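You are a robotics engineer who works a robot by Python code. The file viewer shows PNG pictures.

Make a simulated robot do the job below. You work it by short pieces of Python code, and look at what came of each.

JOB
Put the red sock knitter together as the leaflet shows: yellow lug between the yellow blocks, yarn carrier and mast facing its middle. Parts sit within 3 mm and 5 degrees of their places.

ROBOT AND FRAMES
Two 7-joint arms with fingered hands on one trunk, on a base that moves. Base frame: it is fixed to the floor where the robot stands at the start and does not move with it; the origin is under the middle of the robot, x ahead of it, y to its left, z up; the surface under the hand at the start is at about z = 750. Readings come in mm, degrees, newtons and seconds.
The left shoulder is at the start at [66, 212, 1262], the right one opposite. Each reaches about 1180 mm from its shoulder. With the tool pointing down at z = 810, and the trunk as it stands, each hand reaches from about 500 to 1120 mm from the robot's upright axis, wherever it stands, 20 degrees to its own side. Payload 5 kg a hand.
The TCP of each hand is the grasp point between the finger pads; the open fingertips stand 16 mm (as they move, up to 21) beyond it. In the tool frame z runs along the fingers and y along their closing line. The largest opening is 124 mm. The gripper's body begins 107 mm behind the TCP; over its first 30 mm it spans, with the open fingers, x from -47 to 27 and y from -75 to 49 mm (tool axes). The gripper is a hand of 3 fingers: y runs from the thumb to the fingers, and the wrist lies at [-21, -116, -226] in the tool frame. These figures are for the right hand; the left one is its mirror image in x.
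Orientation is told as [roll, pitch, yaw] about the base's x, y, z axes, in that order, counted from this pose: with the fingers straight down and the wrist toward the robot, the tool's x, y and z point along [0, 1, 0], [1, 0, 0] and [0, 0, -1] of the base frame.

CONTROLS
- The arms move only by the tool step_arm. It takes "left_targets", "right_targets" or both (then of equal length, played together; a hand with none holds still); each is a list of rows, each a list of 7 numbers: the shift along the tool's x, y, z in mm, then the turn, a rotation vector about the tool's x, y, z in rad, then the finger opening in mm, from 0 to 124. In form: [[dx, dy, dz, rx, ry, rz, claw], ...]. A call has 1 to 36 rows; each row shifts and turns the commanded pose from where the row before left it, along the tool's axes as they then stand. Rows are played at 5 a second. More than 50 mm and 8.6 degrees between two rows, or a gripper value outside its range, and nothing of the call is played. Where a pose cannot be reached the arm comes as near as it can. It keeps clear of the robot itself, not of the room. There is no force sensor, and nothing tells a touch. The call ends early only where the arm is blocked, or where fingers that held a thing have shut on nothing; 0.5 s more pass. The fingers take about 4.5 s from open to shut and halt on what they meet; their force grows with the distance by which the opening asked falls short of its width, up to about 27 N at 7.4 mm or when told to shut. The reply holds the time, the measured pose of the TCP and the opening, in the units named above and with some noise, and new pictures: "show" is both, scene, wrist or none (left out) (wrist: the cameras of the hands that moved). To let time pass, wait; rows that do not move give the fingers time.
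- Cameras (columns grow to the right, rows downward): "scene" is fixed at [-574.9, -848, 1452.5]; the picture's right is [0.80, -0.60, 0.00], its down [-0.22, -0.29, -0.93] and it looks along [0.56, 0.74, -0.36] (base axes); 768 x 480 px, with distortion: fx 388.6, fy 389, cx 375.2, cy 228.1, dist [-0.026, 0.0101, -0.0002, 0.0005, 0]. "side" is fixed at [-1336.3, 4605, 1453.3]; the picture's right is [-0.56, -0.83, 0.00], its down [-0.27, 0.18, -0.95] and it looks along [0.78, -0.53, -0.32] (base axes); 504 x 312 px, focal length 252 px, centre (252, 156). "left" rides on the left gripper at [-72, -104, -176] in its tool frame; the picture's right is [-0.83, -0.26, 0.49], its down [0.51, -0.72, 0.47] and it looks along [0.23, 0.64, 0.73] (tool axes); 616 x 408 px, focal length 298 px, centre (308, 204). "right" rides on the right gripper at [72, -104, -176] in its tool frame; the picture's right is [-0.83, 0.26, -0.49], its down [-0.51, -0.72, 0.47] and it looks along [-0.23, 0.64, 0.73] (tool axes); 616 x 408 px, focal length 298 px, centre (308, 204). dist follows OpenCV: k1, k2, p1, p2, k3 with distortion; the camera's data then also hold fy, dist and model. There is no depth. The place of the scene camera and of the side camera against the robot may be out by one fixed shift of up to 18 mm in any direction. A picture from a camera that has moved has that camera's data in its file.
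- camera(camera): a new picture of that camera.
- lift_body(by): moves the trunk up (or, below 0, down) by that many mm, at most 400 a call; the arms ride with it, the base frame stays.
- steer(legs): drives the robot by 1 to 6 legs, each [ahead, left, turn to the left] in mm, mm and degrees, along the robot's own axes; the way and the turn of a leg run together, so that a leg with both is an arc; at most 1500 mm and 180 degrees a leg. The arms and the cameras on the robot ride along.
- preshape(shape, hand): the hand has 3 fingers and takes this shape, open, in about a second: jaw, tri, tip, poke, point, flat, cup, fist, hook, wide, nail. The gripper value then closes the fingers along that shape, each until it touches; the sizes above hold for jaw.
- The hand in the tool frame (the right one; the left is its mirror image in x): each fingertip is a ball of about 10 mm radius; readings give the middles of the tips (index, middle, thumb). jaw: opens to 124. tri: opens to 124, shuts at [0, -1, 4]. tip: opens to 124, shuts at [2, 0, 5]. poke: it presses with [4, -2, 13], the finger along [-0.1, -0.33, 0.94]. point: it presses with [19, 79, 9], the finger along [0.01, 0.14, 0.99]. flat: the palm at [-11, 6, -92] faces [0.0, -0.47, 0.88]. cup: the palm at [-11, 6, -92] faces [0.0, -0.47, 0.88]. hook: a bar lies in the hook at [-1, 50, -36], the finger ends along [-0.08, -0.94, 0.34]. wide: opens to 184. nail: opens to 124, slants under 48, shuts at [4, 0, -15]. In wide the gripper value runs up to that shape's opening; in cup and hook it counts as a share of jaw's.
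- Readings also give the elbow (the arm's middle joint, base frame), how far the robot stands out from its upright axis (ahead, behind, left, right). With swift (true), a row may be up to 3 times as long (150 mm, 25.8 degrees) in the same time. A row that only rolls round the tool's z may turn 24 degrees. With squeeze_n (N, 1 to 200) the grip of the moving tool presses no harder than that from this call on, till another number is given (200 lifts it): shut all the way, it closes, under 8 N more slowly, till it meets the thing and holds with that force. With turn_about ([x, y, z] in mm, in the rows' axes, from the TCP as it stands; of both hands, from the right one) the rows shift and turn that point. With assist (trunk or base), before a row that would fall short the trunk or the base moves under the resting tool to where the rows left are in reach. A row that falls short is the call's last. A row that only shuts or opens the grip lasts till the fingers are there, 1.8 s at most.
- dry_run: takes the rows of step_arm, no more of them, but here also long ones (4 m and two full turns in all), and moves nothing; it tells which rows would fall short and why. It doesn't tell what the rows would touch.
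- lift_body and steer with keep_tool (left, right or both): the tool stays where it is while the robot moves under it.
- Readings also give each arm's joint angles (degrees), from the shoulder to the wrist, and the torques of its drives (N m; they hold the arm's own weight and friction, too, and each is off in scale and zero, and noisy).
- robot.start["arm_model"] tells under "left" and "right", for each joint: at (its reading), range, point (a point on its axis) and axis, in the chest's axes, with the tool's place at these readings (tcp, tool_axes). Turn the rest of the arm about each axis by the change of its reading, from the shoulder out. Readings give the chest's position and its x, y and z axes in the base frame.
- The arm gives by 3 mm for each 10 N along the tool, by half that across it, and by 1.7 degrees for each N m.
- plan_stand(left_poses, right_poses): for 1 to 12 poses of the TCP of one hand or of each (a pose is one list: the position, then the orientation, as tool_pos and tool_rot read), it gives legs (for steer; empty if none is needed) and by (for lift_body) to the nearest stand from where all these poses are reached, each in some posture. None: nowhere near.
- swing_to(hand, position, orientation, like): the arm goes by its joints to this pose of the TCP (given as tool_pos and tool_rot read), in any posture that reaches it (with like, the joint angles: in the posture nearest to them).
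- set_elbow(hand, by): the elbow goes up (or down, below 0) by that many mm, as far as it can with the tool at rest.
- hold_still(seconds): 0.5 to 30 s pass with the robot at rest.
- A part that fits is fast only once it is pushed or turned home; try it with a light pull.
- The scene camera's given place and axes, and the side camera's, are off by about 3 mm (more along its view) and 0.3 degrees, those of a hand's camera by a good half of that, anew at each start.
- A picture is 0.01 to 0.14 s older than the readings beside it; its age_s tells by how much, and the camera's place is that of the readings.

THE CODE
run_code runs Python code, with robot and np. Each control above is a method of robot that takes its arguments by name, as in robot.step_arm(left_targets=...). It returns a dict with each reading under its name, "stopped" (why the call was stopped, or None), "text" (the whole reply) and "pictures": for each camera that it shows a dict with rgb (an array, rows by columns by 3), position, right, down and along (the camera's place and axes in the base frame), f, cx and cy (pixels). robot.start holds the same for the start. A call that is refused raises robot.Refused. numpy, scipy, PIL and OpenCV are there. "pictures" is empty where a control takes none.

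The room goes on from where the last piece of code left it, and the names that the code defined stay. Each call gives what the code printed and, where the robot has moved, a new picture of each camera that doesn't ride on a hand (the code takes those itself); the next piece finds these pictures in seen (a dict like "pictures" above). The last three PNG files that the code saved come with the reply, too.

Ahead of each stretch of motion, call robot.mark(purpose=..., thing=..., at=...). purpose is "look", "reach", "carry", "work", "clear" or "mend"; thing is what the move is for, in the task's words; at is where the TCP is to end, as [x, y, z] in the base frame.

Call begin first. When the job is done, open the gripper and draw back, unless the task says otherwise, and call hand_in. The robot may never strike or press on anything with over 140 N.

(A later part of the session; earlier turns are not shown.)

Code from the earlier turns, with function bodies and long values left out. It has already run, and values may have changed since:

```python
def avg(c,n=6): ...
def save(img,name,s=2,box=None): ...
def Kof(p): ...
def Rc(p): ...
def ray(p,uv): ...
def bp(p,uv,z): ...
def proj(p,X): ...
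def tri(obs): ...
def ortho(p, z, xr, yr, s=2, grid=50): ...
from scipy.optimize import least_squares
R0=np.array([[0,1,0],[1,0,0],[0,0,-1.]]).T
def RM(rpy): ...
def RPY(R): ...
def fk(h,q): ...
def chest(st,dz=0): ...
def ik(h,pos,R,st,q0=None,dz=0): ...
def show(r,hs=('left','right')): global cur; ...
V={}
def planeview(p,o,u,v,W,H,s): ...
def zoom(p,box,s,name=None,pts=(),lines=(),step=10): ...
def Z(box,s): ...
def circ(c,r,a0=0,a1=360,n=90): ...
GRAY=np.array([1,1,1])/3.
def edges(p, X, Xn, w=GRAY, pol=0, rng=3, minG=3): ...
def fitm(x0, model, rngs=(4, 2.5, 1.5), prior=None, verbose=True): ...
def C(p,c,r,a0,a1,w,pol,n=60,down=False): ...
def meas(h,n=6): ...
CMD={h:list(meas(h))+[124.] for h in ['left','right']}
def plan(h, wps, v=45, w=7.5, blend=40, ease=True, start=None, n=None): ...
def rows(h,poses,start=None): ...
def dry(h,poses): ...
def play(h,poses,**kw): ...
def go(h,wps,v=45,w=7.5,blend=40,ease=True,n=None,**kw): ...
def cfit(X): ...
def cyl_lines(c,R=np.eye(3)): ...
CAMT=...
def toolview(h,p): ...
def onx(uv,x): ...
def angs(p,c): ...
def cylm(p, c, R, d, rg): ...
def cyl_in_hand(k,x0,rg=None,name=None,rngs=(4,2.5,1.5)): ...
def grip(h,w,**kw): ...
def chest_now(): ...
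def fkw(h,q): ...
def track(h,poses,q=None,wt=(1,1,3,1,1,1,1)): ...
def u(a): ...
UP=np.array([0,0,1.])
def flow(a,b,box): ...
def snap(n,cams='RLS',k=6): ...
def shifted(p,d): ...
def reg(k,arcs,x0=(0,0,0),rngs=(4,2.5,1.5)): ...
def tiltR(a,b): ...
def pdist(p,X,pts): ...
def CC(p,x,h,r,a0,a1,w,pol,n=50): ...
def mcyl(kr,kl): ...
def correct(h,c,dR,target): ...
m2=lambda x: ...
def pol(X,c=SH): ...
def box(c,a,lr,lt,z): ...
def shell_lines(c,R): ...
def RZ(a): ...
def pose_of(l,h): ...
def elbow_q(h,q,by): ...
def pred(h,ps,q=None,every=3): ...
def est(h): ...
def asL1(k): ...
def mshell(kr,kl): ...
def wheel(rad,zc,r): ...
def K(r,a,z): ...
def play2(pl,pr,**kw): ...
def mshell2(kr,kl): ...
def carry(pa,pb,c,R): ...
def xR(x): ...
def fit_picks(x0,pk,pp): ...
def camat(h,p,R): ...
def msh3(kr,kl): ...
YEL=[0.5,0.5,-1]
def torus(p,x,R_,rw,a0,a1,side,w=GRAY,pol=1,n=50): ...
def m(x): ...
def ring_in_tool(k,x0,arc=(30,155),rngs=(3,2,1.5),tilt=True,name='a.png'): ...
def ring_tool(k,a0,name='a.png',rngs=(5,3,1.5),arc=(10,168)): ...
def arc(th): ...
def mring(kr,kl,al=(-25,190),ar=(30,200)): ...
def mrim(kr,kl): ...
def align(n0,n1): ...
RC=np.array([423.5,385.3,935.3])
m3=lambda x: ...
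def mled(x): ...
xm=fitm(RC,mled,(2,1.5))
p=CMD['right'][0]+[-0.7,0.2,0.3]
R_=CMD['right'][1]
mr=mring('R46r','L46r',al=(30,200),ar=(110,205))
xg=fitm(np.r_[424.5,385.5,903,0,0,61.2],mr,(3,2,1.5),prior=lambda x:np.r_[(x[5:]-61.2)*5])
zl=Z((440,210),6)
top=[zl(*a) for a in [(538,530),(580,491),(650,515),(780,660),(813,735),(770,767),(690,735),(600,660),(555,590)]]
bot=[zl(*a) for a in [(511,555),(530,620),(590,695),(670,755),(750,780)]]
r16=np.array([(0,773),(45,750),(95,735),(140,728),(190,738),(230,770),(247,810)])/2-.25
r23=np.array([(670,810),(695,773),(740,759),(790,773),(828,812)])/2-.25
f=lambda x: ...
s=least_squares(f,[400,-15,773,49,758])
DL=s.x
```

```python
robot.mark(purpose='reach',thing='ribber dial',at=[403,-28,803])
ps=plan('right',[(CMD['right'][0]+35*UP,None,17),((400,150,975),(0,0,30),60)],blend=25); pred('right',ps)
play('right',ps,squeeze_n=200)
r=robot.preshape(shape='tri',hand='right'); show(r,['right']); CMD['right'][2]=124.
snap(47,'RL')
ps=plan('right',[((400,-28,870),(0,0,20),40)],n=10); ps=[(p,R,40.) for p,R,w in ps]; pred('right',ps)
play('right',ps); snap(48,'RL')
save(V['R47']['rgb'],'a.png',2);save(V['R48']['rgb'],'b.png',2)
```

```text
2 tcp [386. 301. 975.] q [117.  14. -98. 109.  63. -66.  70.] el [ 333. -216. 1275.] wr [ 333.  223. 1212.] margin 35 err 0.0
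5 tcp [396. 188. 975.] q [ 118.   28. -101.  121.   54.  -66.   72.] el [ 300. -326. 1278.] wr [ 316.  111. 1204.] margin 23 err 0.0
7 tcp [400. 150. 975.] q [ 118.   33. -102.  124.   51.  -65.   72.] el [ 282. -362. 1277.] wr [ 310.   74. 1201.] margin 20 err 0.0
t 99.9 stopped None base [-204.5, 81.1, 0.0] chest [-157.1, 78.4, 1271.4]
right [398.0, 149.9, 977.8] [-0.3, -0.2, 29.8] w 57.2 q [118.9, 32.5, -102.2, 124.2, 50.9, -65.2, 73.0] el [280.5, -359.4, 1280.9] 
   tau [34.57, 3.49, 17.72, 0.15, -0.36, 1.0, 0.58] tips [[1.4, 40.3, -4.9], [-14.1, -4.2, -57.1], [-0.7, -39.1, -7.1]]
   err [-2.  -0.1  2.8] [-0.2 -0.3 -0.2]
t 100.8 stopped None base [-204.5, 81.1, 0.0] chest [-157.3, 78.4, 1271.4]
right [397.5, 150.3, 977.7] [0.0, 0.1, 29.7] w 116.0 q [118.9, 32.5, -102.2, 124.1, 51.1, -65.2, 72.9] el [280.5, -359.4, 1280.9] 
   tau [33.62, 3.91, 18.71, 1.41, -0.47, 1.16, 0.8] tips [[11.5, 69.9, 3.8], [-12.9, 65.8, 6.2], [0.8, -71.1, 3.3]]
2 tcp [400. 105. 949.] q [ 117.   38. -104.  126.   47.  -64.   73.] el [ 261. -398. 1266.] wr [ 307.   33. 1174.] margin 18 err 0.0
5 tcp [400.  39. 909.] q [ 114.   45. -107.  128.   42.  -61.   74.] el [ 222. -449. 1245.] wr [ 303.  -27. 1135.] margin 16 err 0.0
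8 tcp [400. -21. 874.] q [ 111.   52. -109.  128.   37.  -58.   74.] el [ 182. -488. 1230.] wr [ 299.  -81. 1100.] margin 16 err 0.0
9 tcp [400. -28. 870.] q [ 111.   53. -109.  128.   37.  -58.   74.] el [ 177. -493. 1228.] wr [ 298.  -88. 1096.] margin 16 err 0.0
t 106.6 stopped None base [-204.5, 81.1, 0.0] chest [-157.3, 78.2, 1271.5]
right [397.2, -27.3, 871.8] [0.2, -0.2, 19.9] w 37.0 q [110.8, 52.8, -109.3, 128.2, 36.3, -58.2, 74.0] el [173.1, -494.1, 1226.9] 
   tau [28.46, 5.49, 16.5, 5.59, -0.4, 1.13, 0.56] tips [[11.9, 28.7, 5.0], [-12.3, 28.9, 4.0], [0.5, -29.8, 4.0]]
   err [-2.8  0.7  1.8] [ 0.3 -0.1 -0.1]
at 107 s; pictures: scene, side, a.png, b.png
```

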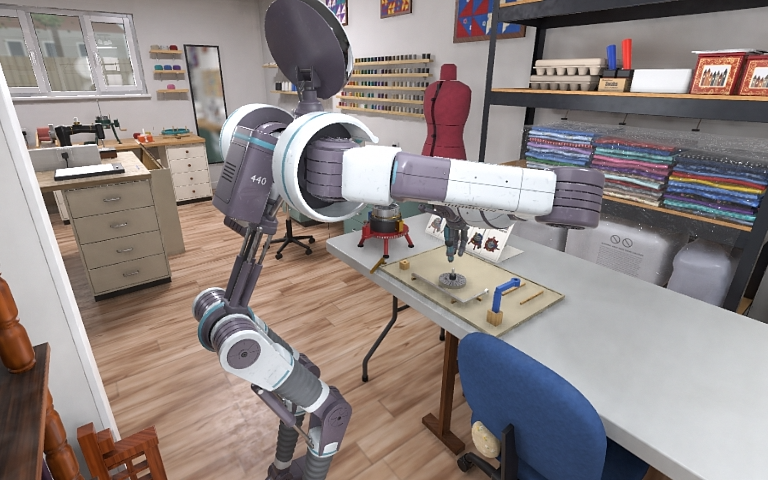

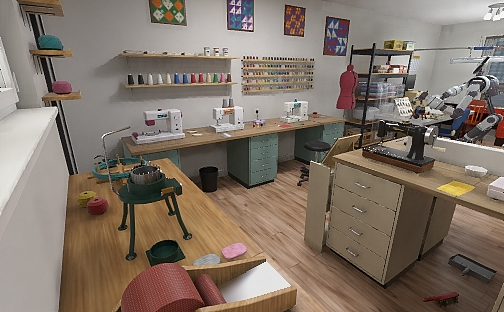

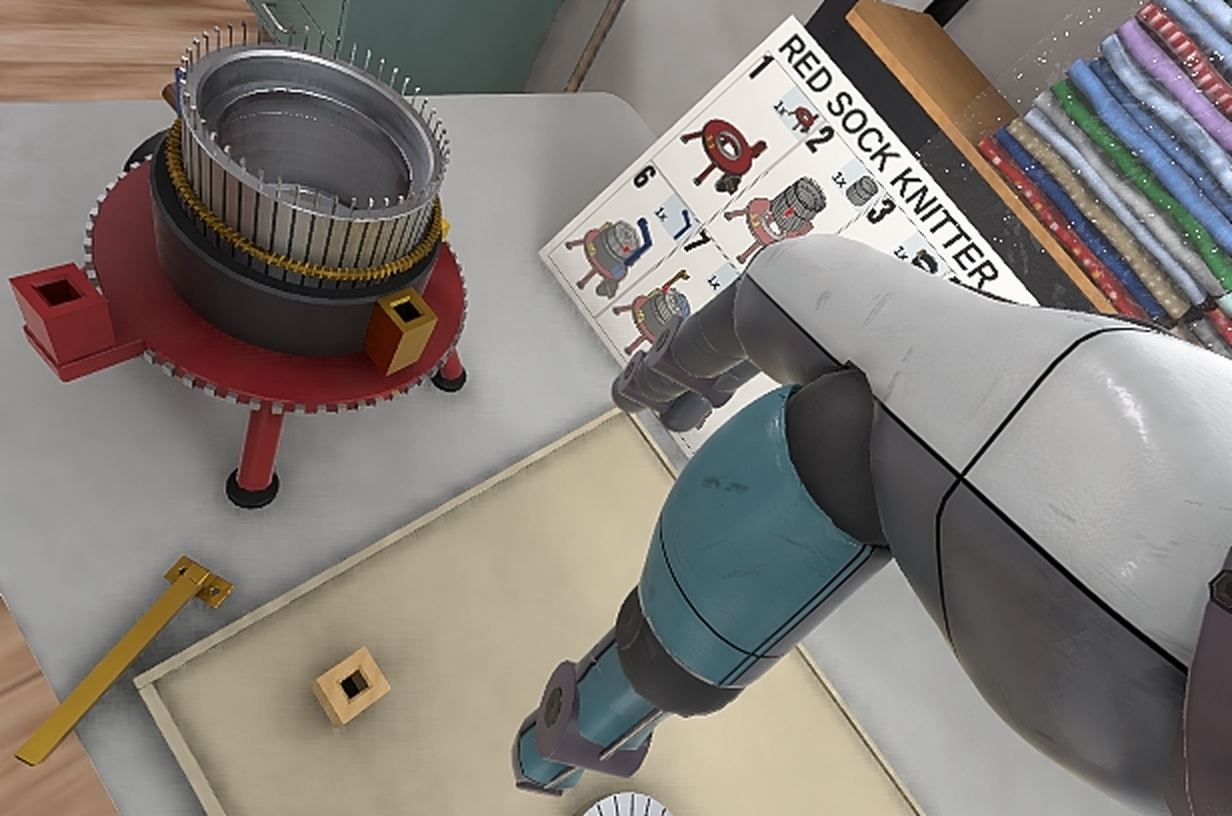

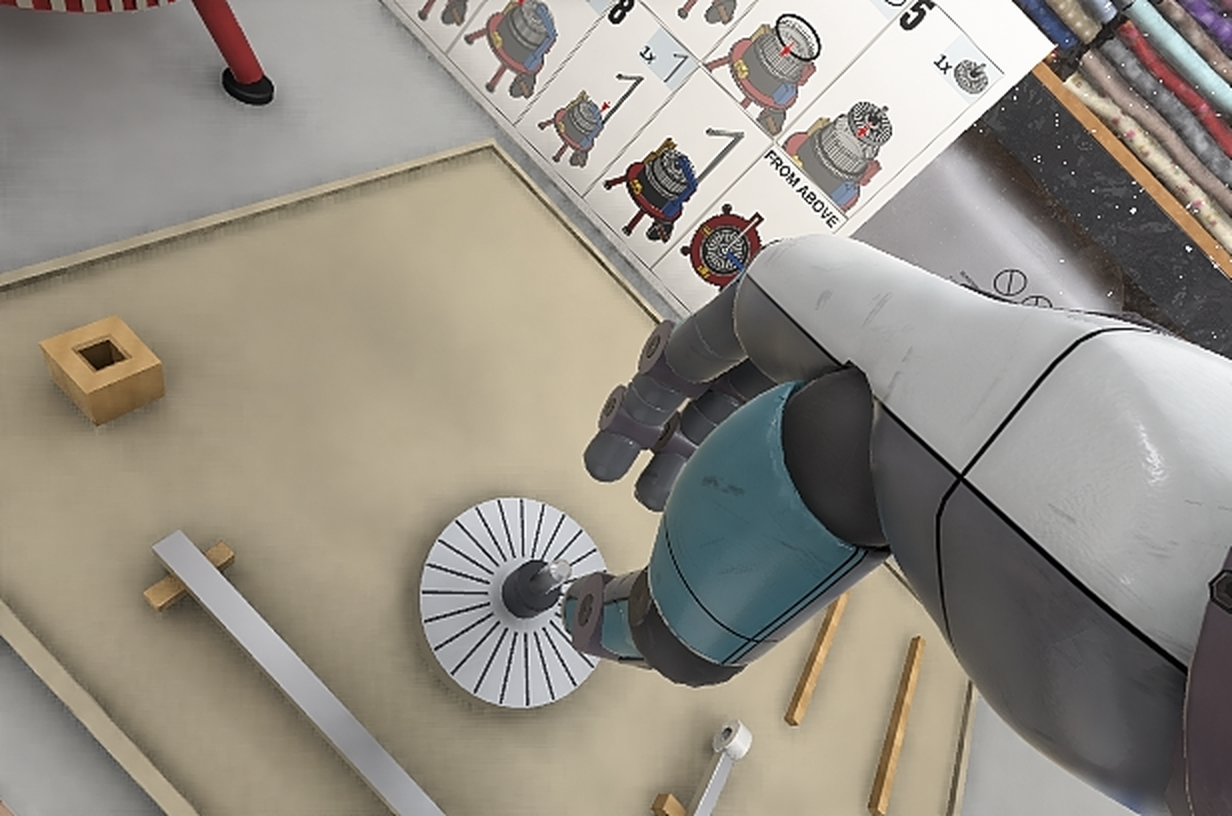

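```python
def m(x): return [C(V['R48'],(x[0],x[1],771.5),x[2],-15,225,[-.5,-.5,1],-1,90)]
xd=fitm([403.6,-27.8,49],m,(4,2,1.5))
c=np.array([xd[0],xd[1],771.5])
zoom(V['R48'],(240,270,300,320),18,'a.png',lines=[circ(c,12),circ(c+16*UP,12),circ(c+16*UP,5),circ(c+43*UP,5)])
print(V['R48']['position']-RM(cur['right_tool_rot'])@CAMT['right']['position'],est('right')[0],CMD['right'][0])
reg('R47',[(135,172),(205,335)],x0=(0,1,2.))
mr=lambda x:[torus(V[k],x,x[5],2.75,a[0],a[1],sd,YEL,-1,70) for k,a in [('R47r',(165,320)),('L46r',(30,200))] for sd in (1,-1)]
xg=fitm(np.r_[424.5,385.5,902,0,0,61.2],mr,(3,2,1.5),prior=lambda x:np.r_[(x[5:]-61.2)*5])
zoom(V['R47r'],(0,0,250,215),5,'b.png',lines=[a[1] for a in mr(xg)[:2]]+[circ(K(0,0,837.5),69.5,170,300),circ(K(0,0,887),69.3,170,300)])
zoom(V['R47r'],(0,265,135,395),8,'c.png')
```

```text
fit [400.84, -26.66, 49.33] [(90, 0.06)]
[395.9 -25.9 870. ] [397.2 -27.5 871.3] [400. -28. 870.]
fit [0.32, 0.29, 0.62] [(40, 0.23), (38, 0.2)]
fit [424.95, 384.43, 902.87, 0.19, 0.65, 61.38] [(65, 0.37), (64, 0.38), (69, 0.38), (69, 0.4)]
at 107 s; pictures: a.png, b.png, c.png
```

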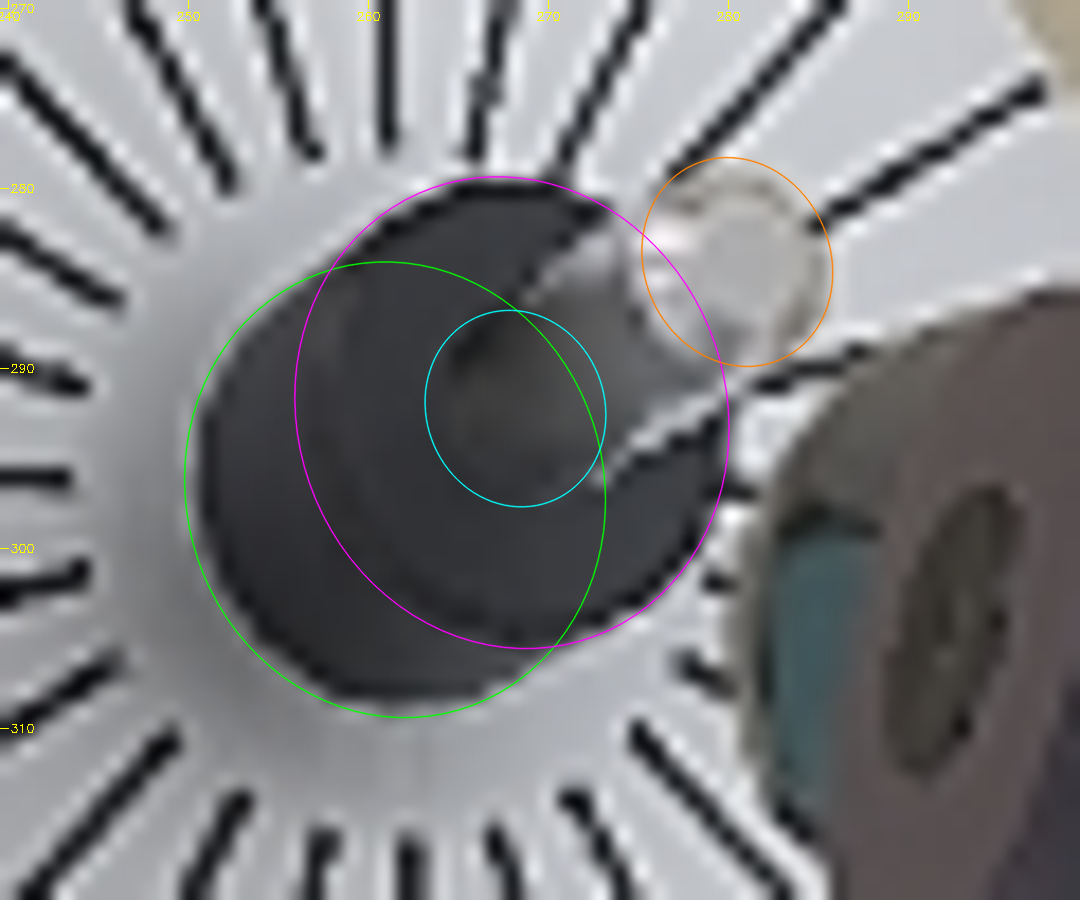

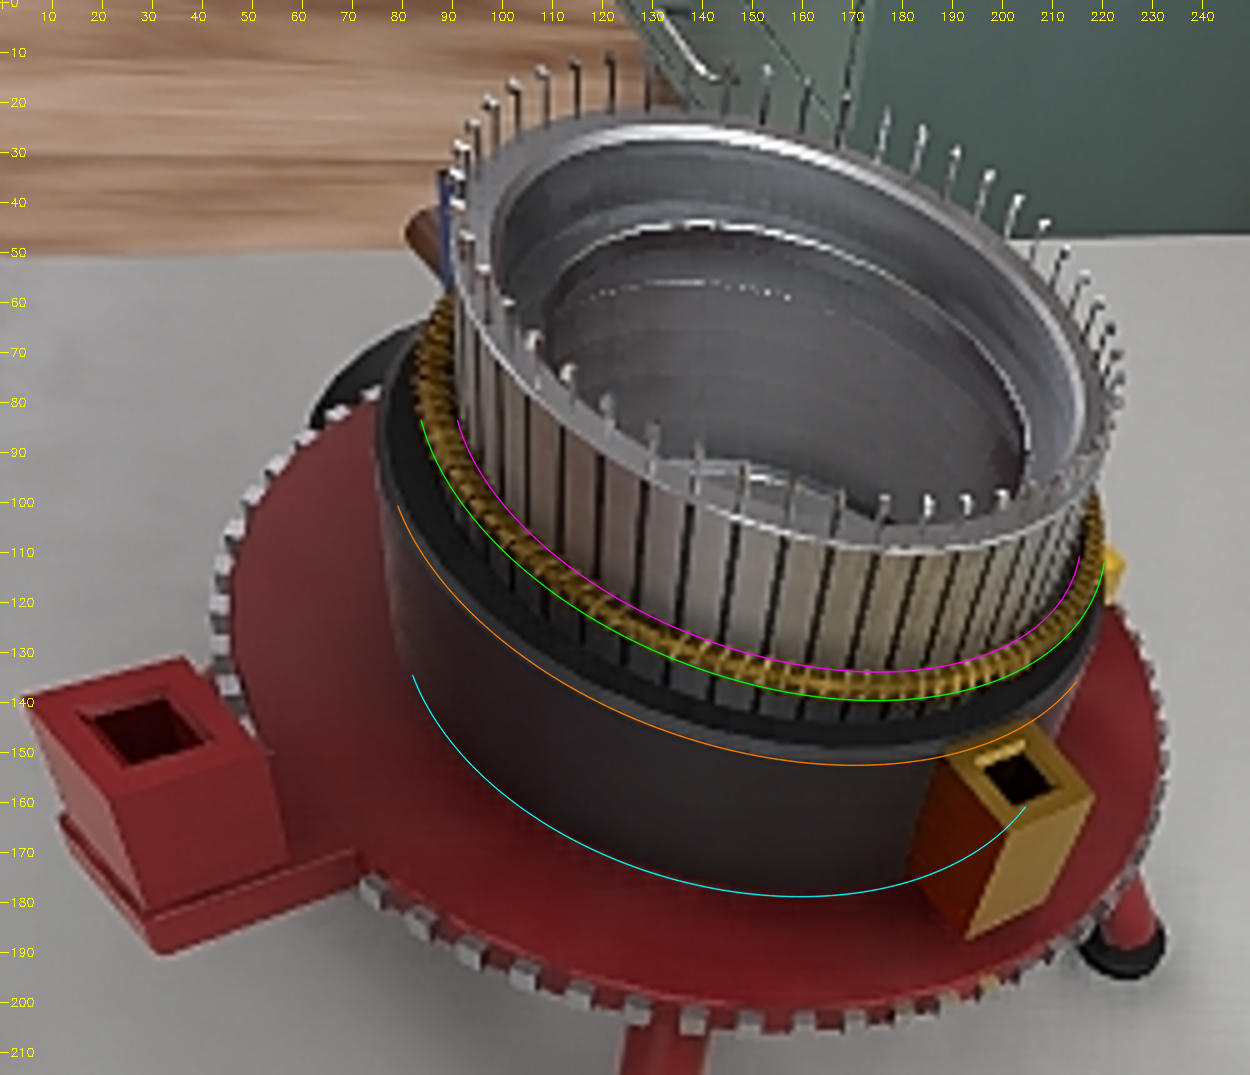

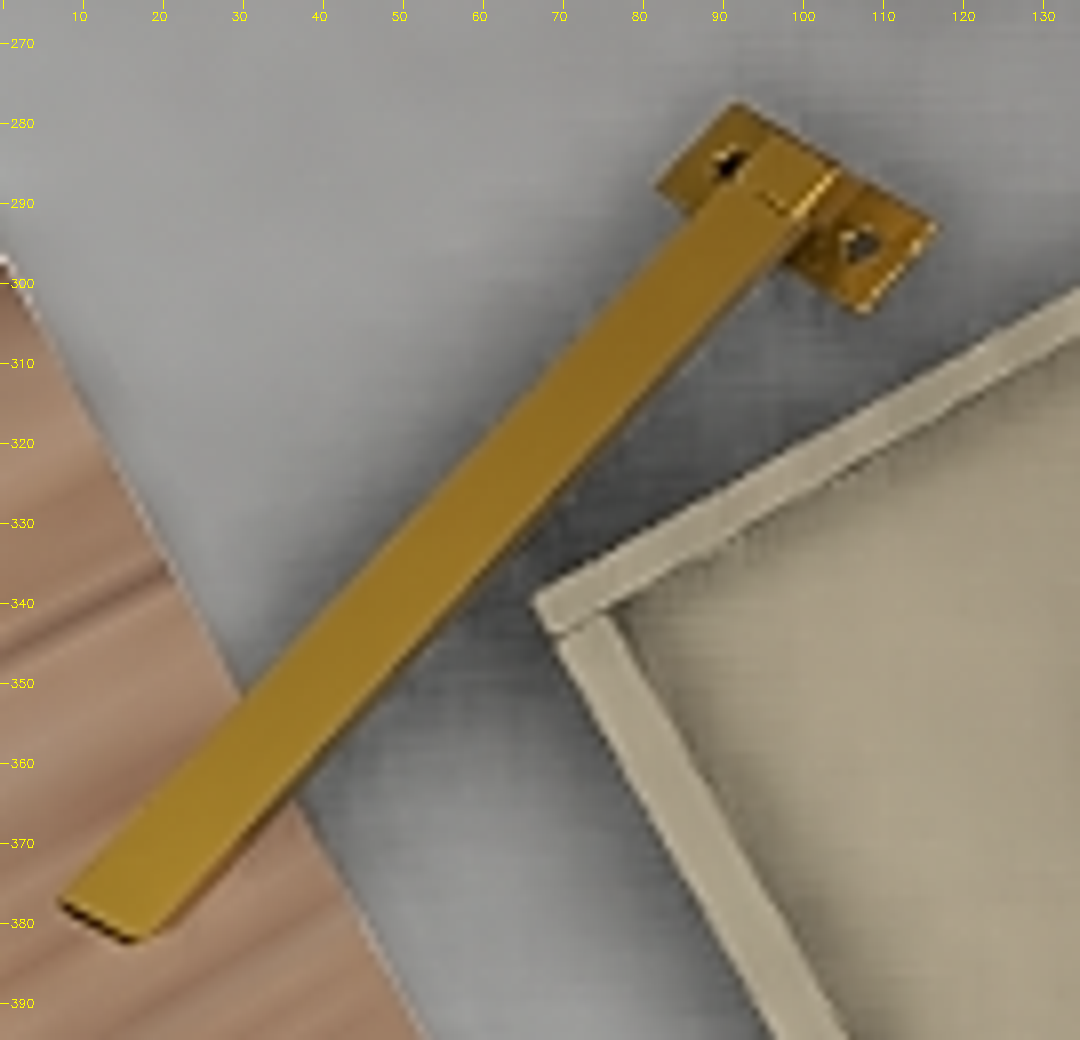

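```python
GD=np.array([402,-29.8,786.])
robot.mark(purpose='reach',thing='ribber dial',at=GD.tolist())
go('right',[(GD+30*UP,None,42),(GD,None,42)],v=28,blend=10); snap(49,'R',4)
def tv(k,h='right'):
    p=toolview(h,V[k]); return dict(p,**{a:R0@p[a] for a in ['position','right','down','along']})
def dial_tool(k,x0,name,tilt=False):
    p=tv(k); m=lambda x:[CC(p,x,0,49.2,45,150,[-.5,-.5,1],-1,60)]
    x=fitm(x0,m,(5,3,1.5),prior=lambda x:x[3:5]*100); zoom(p,(220,180,380,350),5,name,lines=[m(x)[0][1],circ(x[:3]+43*UP,5),circ(x[:3],11.5)]); return x
xd=dial_tool('R49',[3,0,-14.5,0,0],'a.png')
```

```text
t 108.3 stopped None base [-204.6, 81.1, 0.0] chest [-157.4, 79.0, 1272.9]
right [398.0, -29.1, 791.0] [0.3, 0.0, 19.8] w 40.2 q [103.8, 50.6, -111.7, 122.9, 27.3, -54.4, 77.4] el [184.9, -483.0, 1186.5] 
   tau [24.96, 4.89, 12.82, 5.27, 0.17, 0.82, 0.67] tips [[12.8, 29.6, 4.7], [-12.0, 30.7, 4.5], [0.5, -31.0, 3.9]]
   err [-4.   0.7  5. ] [ 0.3  0.1 -0.2]
fit [3.97, -0.03, -16.81, -0.0, 0.0] [(60, 0.11)]
at 108 s; pictures: scene, side, a.png
```

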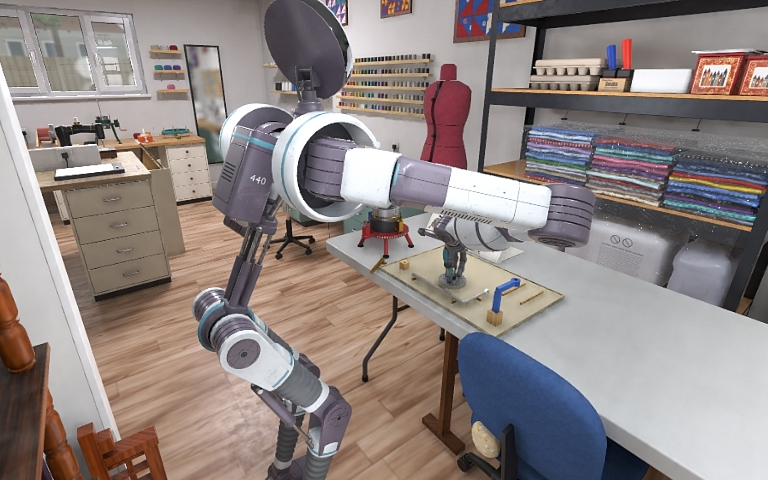

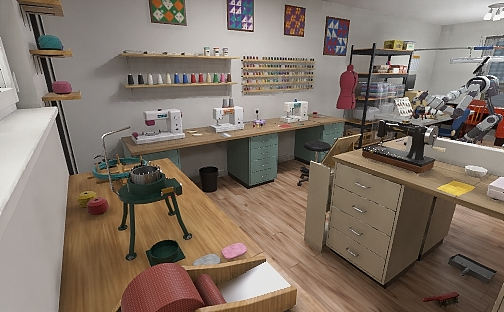

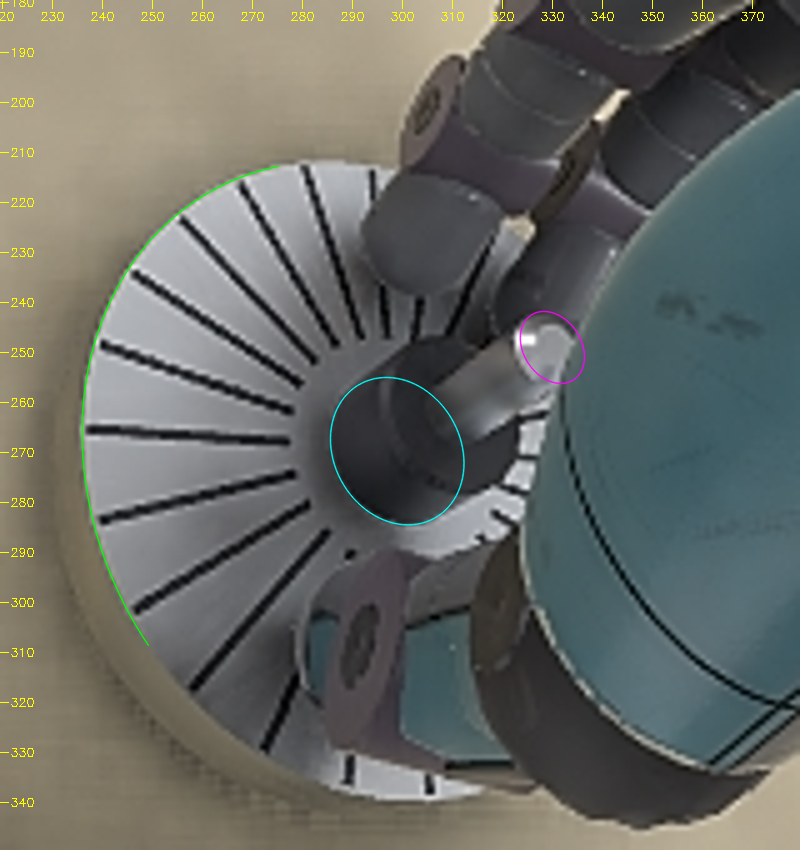

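```python
import inspect
robot.mark(purpose='reach',thing='ribber dial',at=[402,-30,786])
r=grip('right',0,squeeze_n=14)
print(r['text'])
snap(50,'R')
save(V['R50']['rgb'],'a.png',2)
x=dial_tool('R50',(4,0,-16.8,0,0),'b.png')
```

```text
t 110.2 stopped None base [-204.5, 81.1, 0.0] chest [-157.3, 78.9, 1272.7]
right [398.2, -29.2, 790.8] [-0.2, 0.1, 19.9] w 14.4 q [103.9, 50.5, -111.8, 122.9, 27.3, -54.7, 77.2] el [182.7, -479.6, 1184.4] 
   tau [24.24, 7.21, 13.82, 4.02, -0.01, 0.87, 0.42] tips [[11.8, 16.7, 5.5], [-12.8, 15.7, 4.9], [0.4, -17.9, 3.1]]
   err [-3.8  0.6  4.8] [-0.2  0.  -0.1]
t: 110.2
left_tool_pos: [370.1, 610.6, 1001.1]
left_tool_rot: [-50.0, -0.1, 3.0]
left_width: 52.5
left_shape: jaw
left_fingertips: [[-8.2, 36.4, 5.3], [16.4, 35.7, 4.8], [0.0, -36.6, 3.0]]
left_joint angles: [24.6, 42.4, 36.0, 100.5, 90.2, -86.3, 13.3]
left_joint torques: [16.84, 33.39, 9.86, 9.73, 1.37, 1.04, -0.09]
left_elbow: [-115.0, 629.0, 922.3]
right_tool_pos: [398.2, -29.2, 790.8]
right_tool_rot: [-0.2, 0.1, 19.9]
right_width: 14.4
right_shape: tri
right_fingertips: [[11.8, 16.7, 5.5], [-12.8, 15.7, 4.9], [0.4, -17.9, 3.1]]
right_joint angles: [103.9, 50.5, -111.8, 122.9, 27.3, -54.7, 77.2]
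right_joint torques: [24.24, 7.21, 13.82, 4.02, -0.01, 0.87, 0.42]
right_elbow: [182.7, -479.6, 1184.4]
right joints allow a turn about the tool's z of: [110.0, -40.0]
trunk travel left (down, up): [-456.0, 108.0]
robot x, y, heading: [-204.5, 81.1, 0.0]
stands out: [673.0, 260.0, 787.0, 646.0]
chest position: [-157.3, 78.9, 1272.7]
chest axes: [[0.9059, 0.0001, -0.4234], [-0.0001, 1.0, 0.0], [0.4234, 0.0, 0.9059]]
fit [4.01, 0.24, -16.36, -0.0, -0.0] [(60, 0.01)]
at 110 s; pictures: scene, side, a.png, b.png
```

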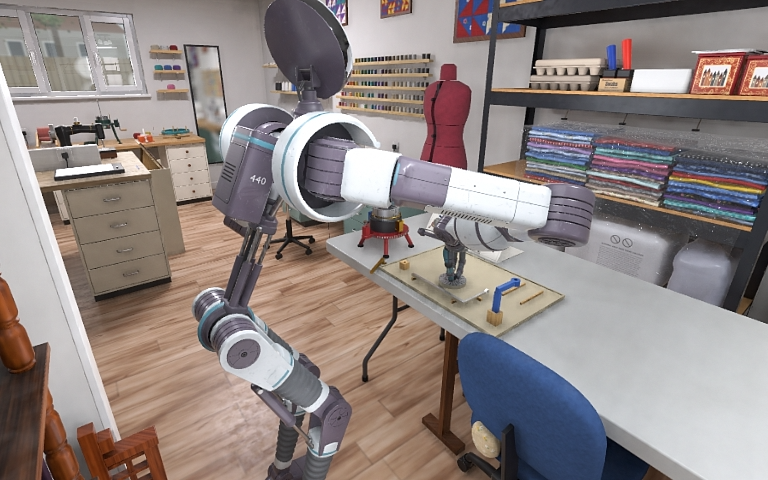

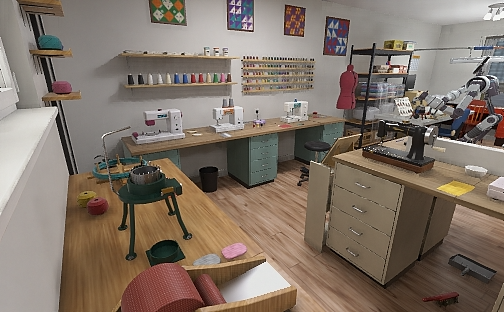

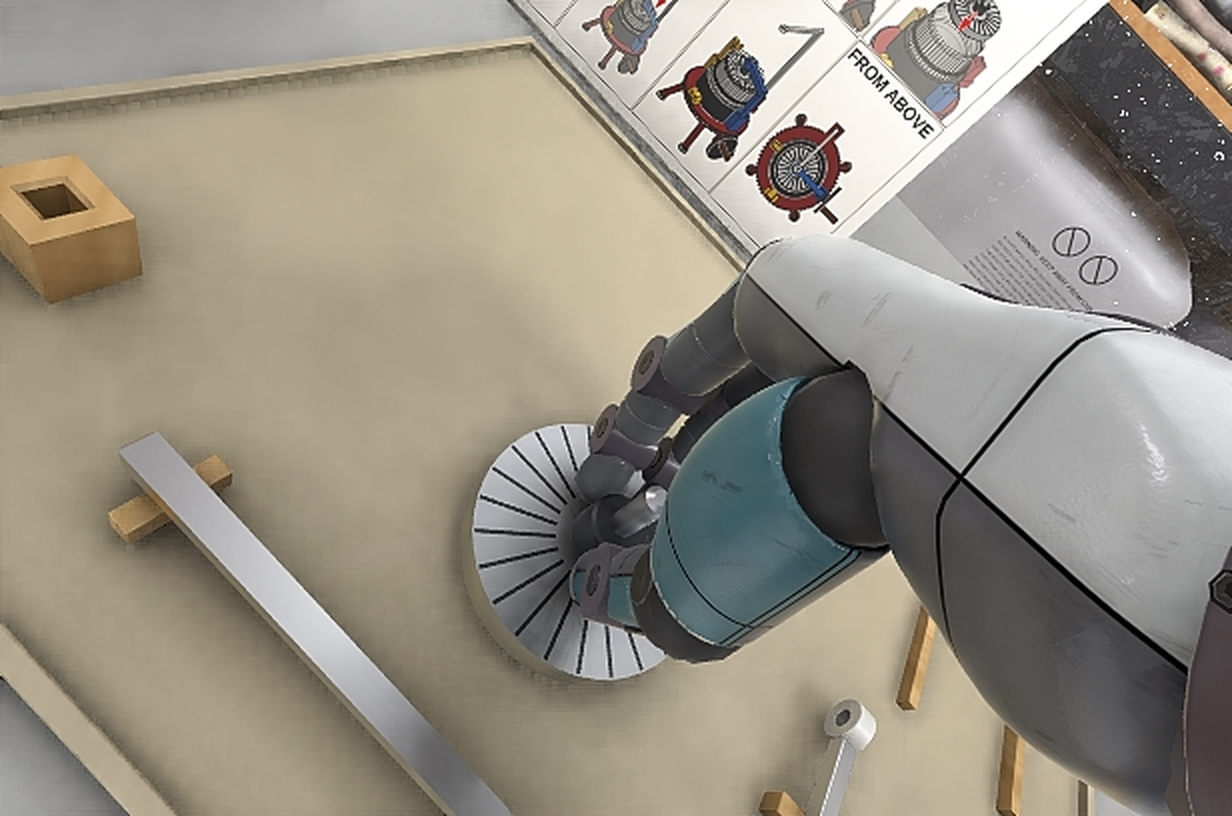

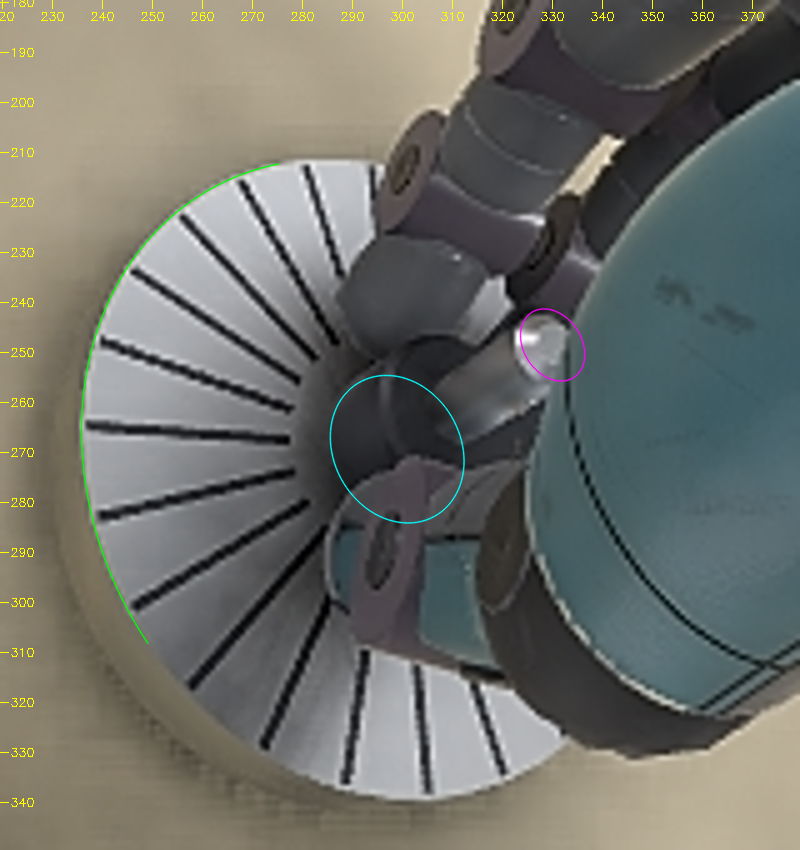

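```python
robot.mark(purpose='carry',thing='ribber dial',at=[423,384,950])
r=go('right',[((401,-29,815),None,None)],v=10)
snap(51,'R')
save(V['R51']['rgb'],'a.png',2)
x=dial_tool('R51',(4,0,-16.8,0,0),'b.png')
ps=plan('right',[((401,-15,960),(0,0,22),None),((410,200,1005),(0,0,30),None),((422,384,1000),(0,0,38),None)],v=35)
pred('right',ps); dry('right',ps)
```

```text
t 111.6 stopped None base [-204.5, 81.1, 0.0] chest [-156.9, 80.3, 1272.2]
right [398.4, -29.1, 818.2] [-0.2, -0.2, 19.9] w 13.8 q [105.6, 51.5, -110.4, 125.1, 29.9, -56.4, 75.9] el [179.0, -483.7, 1199.2] 
   tau [30.31, 5.38, 18.55, 5.7, -0.65, 1.03, 0.66] tips [[12.7, 17.0, 5.4], [-13.3, 13.4, 5.7], [0.4, -17.9, 3.1]]
   err [-2.6 -0.1  3.2] [-0.1 -0.3 -0.1]
fit [4.9, 0.16, -19.33, 0.0, 0.0] [(60, 0.12)]
2 tcp [401. -22. 883.] q [ 112.   53. -109.  128.   39.  -58.   72.] el [ 178. -491. 1234.] wr [ 300.  -84. 1109.] margin 16 err 0.0
5 tcp [402.  11. 965.] q [ 119.   50. -105.  130.   49.  -62.   70.] el [ 196. -474. 1277.] wr [ 304.  -53. 1190.] margin 14 err 0.0
8 tcp [406. 111. 986.] q [ 120.   37. -102.  126.   52.  -65.   72.] el [ 262. -393. 1289.] wr [ 312.   40. 1212.] margin 18 err 0.0
11 tcp [ 411.  213. 1004.] q [ 120.   25. -100.  118.   55.  -66.   73.] el [ 308. -302. 1299.] wr [ 322.  135. 1229.] margin 26 err 0.0
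14 tcp [ 418.  315. 1002.] q [119.  13. -99. 108.  57. -65.  70.] el [ 334. -207. 1294.] wr [ 335.  232. 1227.] margin 36 err 0.0
17 tcp [ 422.  384. 1000.] q [119.   6. -98. 100.  58. -63.  67.] el [ 340. -143. 1289.] wr [ 344.  296. 1226.] margin 29 err 0.0
dry 18 every row is in reach
right fingertips at the last pose, as now bent (base frame): [[427.0, 406.0, 996.0], [441.0, 384.0, 996.0], [407.0, 374.0, 998.0]]
at 112 s; pictures: scene, side, a.png, b.png
```

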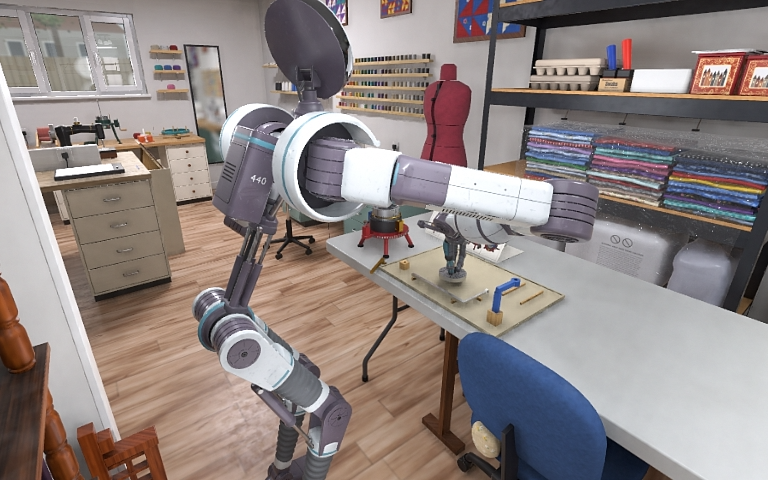

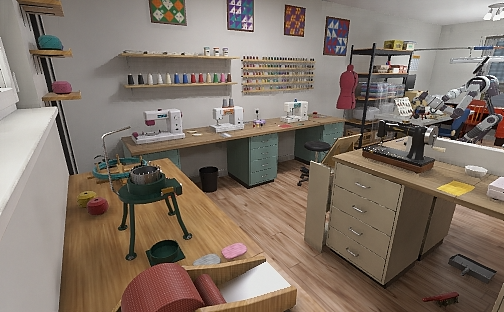

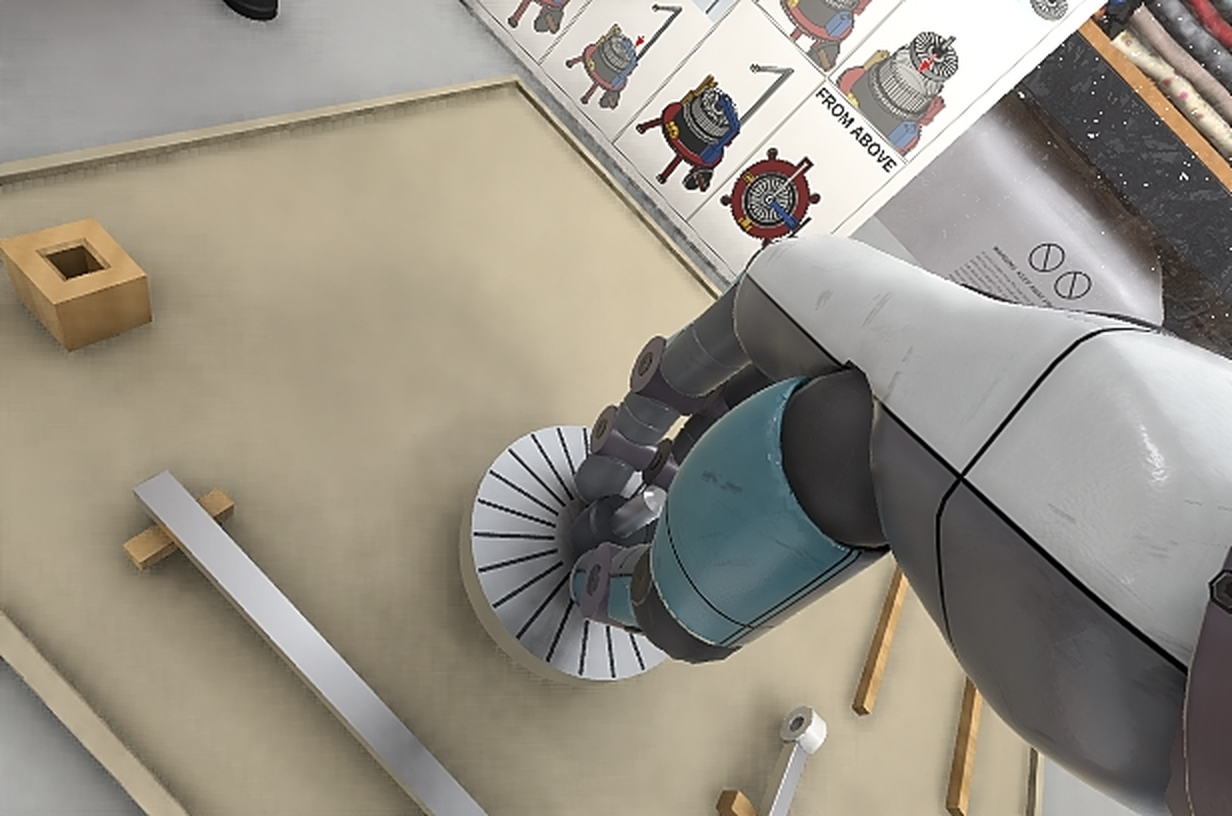

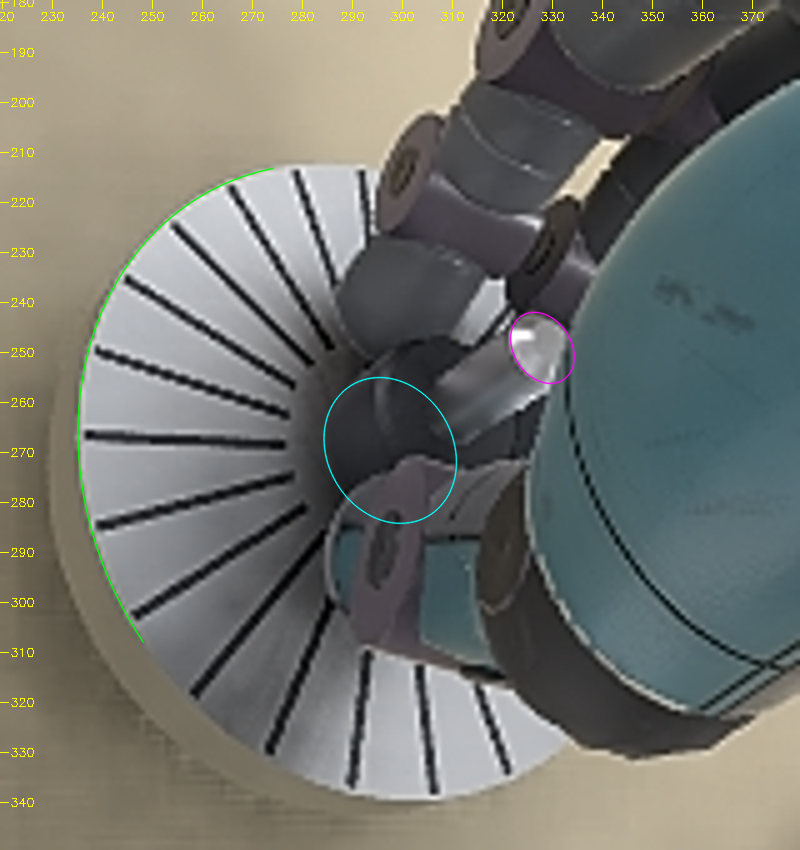

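```python
r=robot.hold_still(seconds=0.8); show(r,['right'])
snap(52,'R')
x=dial_tool('R52',(4,0,-16.8,0,0),'b.png')
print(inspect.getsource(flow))
print(flow(V['R51'],V['R52'],(240,225,285,325)))
```

```text
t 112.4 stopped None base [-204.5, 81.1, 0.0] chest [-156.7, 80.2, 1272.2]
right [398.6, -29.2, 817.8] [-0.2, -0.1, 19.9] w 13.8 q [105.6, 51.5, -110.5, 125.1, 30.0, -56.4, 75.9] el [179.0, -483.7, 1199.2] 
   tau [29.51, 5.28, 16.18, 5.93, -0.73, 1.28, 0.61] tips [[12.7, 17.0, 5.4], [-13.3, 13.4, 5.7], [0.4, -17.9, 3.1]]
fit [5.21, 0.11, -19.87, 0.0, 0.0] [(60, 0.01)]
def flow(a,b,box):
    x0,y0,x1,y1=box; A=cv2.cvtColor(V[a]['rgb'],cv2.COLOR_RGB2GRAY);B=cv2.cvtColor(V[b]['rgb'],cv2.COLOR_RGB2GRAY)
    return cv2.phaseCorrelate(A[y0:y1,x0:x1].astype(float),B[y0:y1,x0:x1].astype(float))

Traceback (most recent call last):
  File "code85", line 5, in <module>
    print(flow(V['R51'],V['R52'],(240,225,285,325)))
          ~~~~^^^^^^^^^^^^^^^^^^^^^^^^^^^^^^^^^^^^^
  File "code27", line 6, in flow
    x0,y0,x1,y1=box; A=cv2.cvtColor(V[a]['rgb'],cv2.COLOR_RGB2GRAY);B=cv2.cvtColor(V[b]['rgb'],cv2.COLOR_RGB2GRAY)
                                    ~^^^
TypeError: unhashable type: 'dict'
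at 112 s; pictures: scene, side, b.png
```

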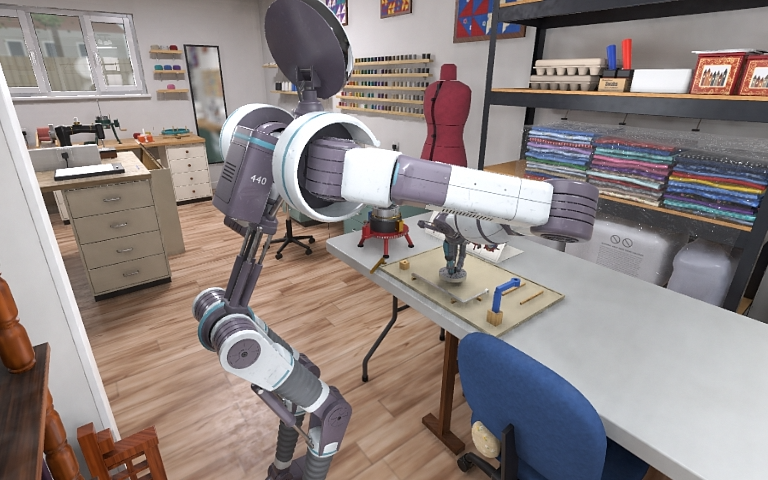

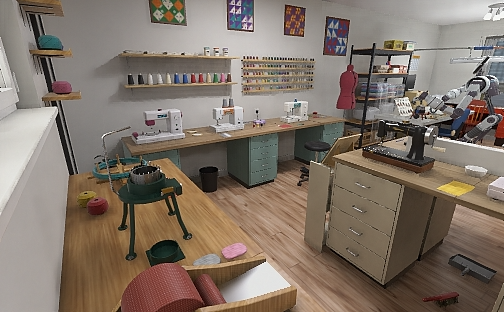

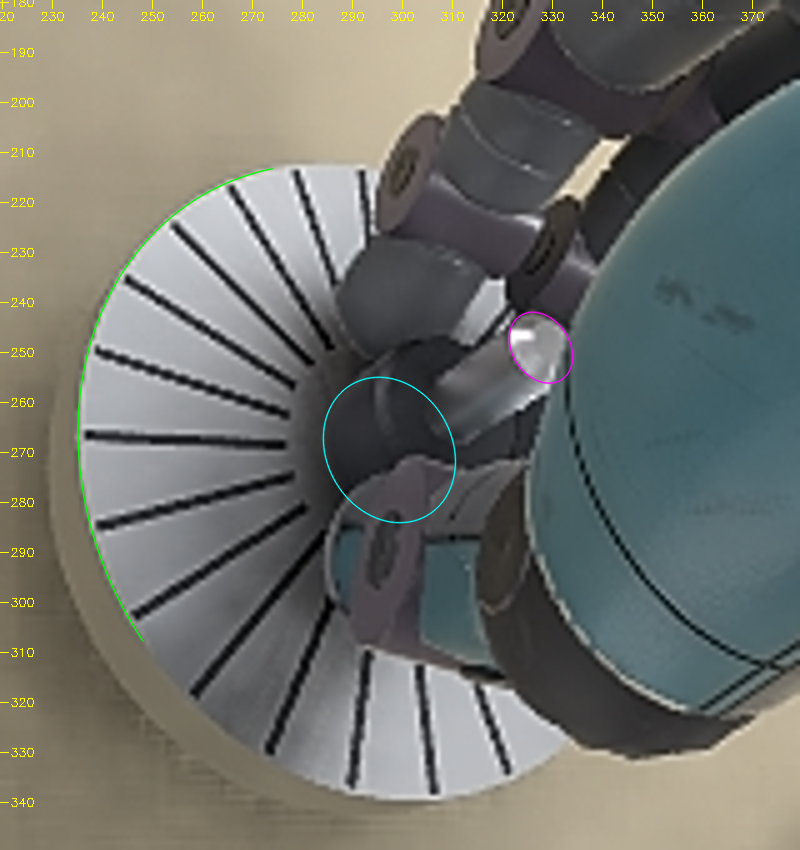

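```python
print(flow('R51','R52',(240,225,285,325)),flow('R50','R51',(240,225,285,325)))
print(np.abs(V['R51']['rgb'][210:340,230:340].astype(int)-V['R52']['rgb'][210:340,230:340]).max())
```

```text
((0.4874830385434379, 0.019350641471326924), 0.9910564998551276) ((-0.07664418281540719, 1.4978866369944086), 1.0206644561881066)
58
at 112 s; pictures: none, as the robot has not moved
```

```python
ps=plan('right',[((401,-5,940),(0,0,22),None),((410,200,1002),(0,0,30),None),((423.5,384.5,992),(0,0,38),None)],v=32,blend=70)
r=play('right',ps)
snap(53,'RL')
save(V['R53']['rgb'],'a.png',2); save(V['L53']['rgb'],'b.png',2)
x=dial_tool('R53',(5,0,-19.5,0,0),'c.png')
print(flow('R52','R53',(240,225,284,325)))
```

```text
t 116.8 stopped None base [-204.5, 81.1, 0.0] chest [-156.8, 80.4, 1272.5]
right [425.4, 385.8, 991.3] [-0.1, -0.1, 37.8] w 13.6 q [118.2, 5.1, -98.8, 99.5, 57.5, -63.0, 67.2] el [338.4, -139.5, 1285.3] 
   tau [38.54, 4.2, 22.61, -2.32, -0.6, 1.52, 0.7] tips [[12.7, 17.0, 5.4], [-13.3, 13.4, 5.7], [-1.1, -17.6, 3.1]]
   err [ 1.9  1.3 -0.7] [-0.  -0.1 -0.2]
fit [34.56, -17.92, -101.82, 0.0, -0.0] [(11, 0.07)]
((0.5992492969297878, 2.5044512301113855), 0.3213671701236391)
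at 117 s; pictures: scene, side, a.png, b.png, c.png
```

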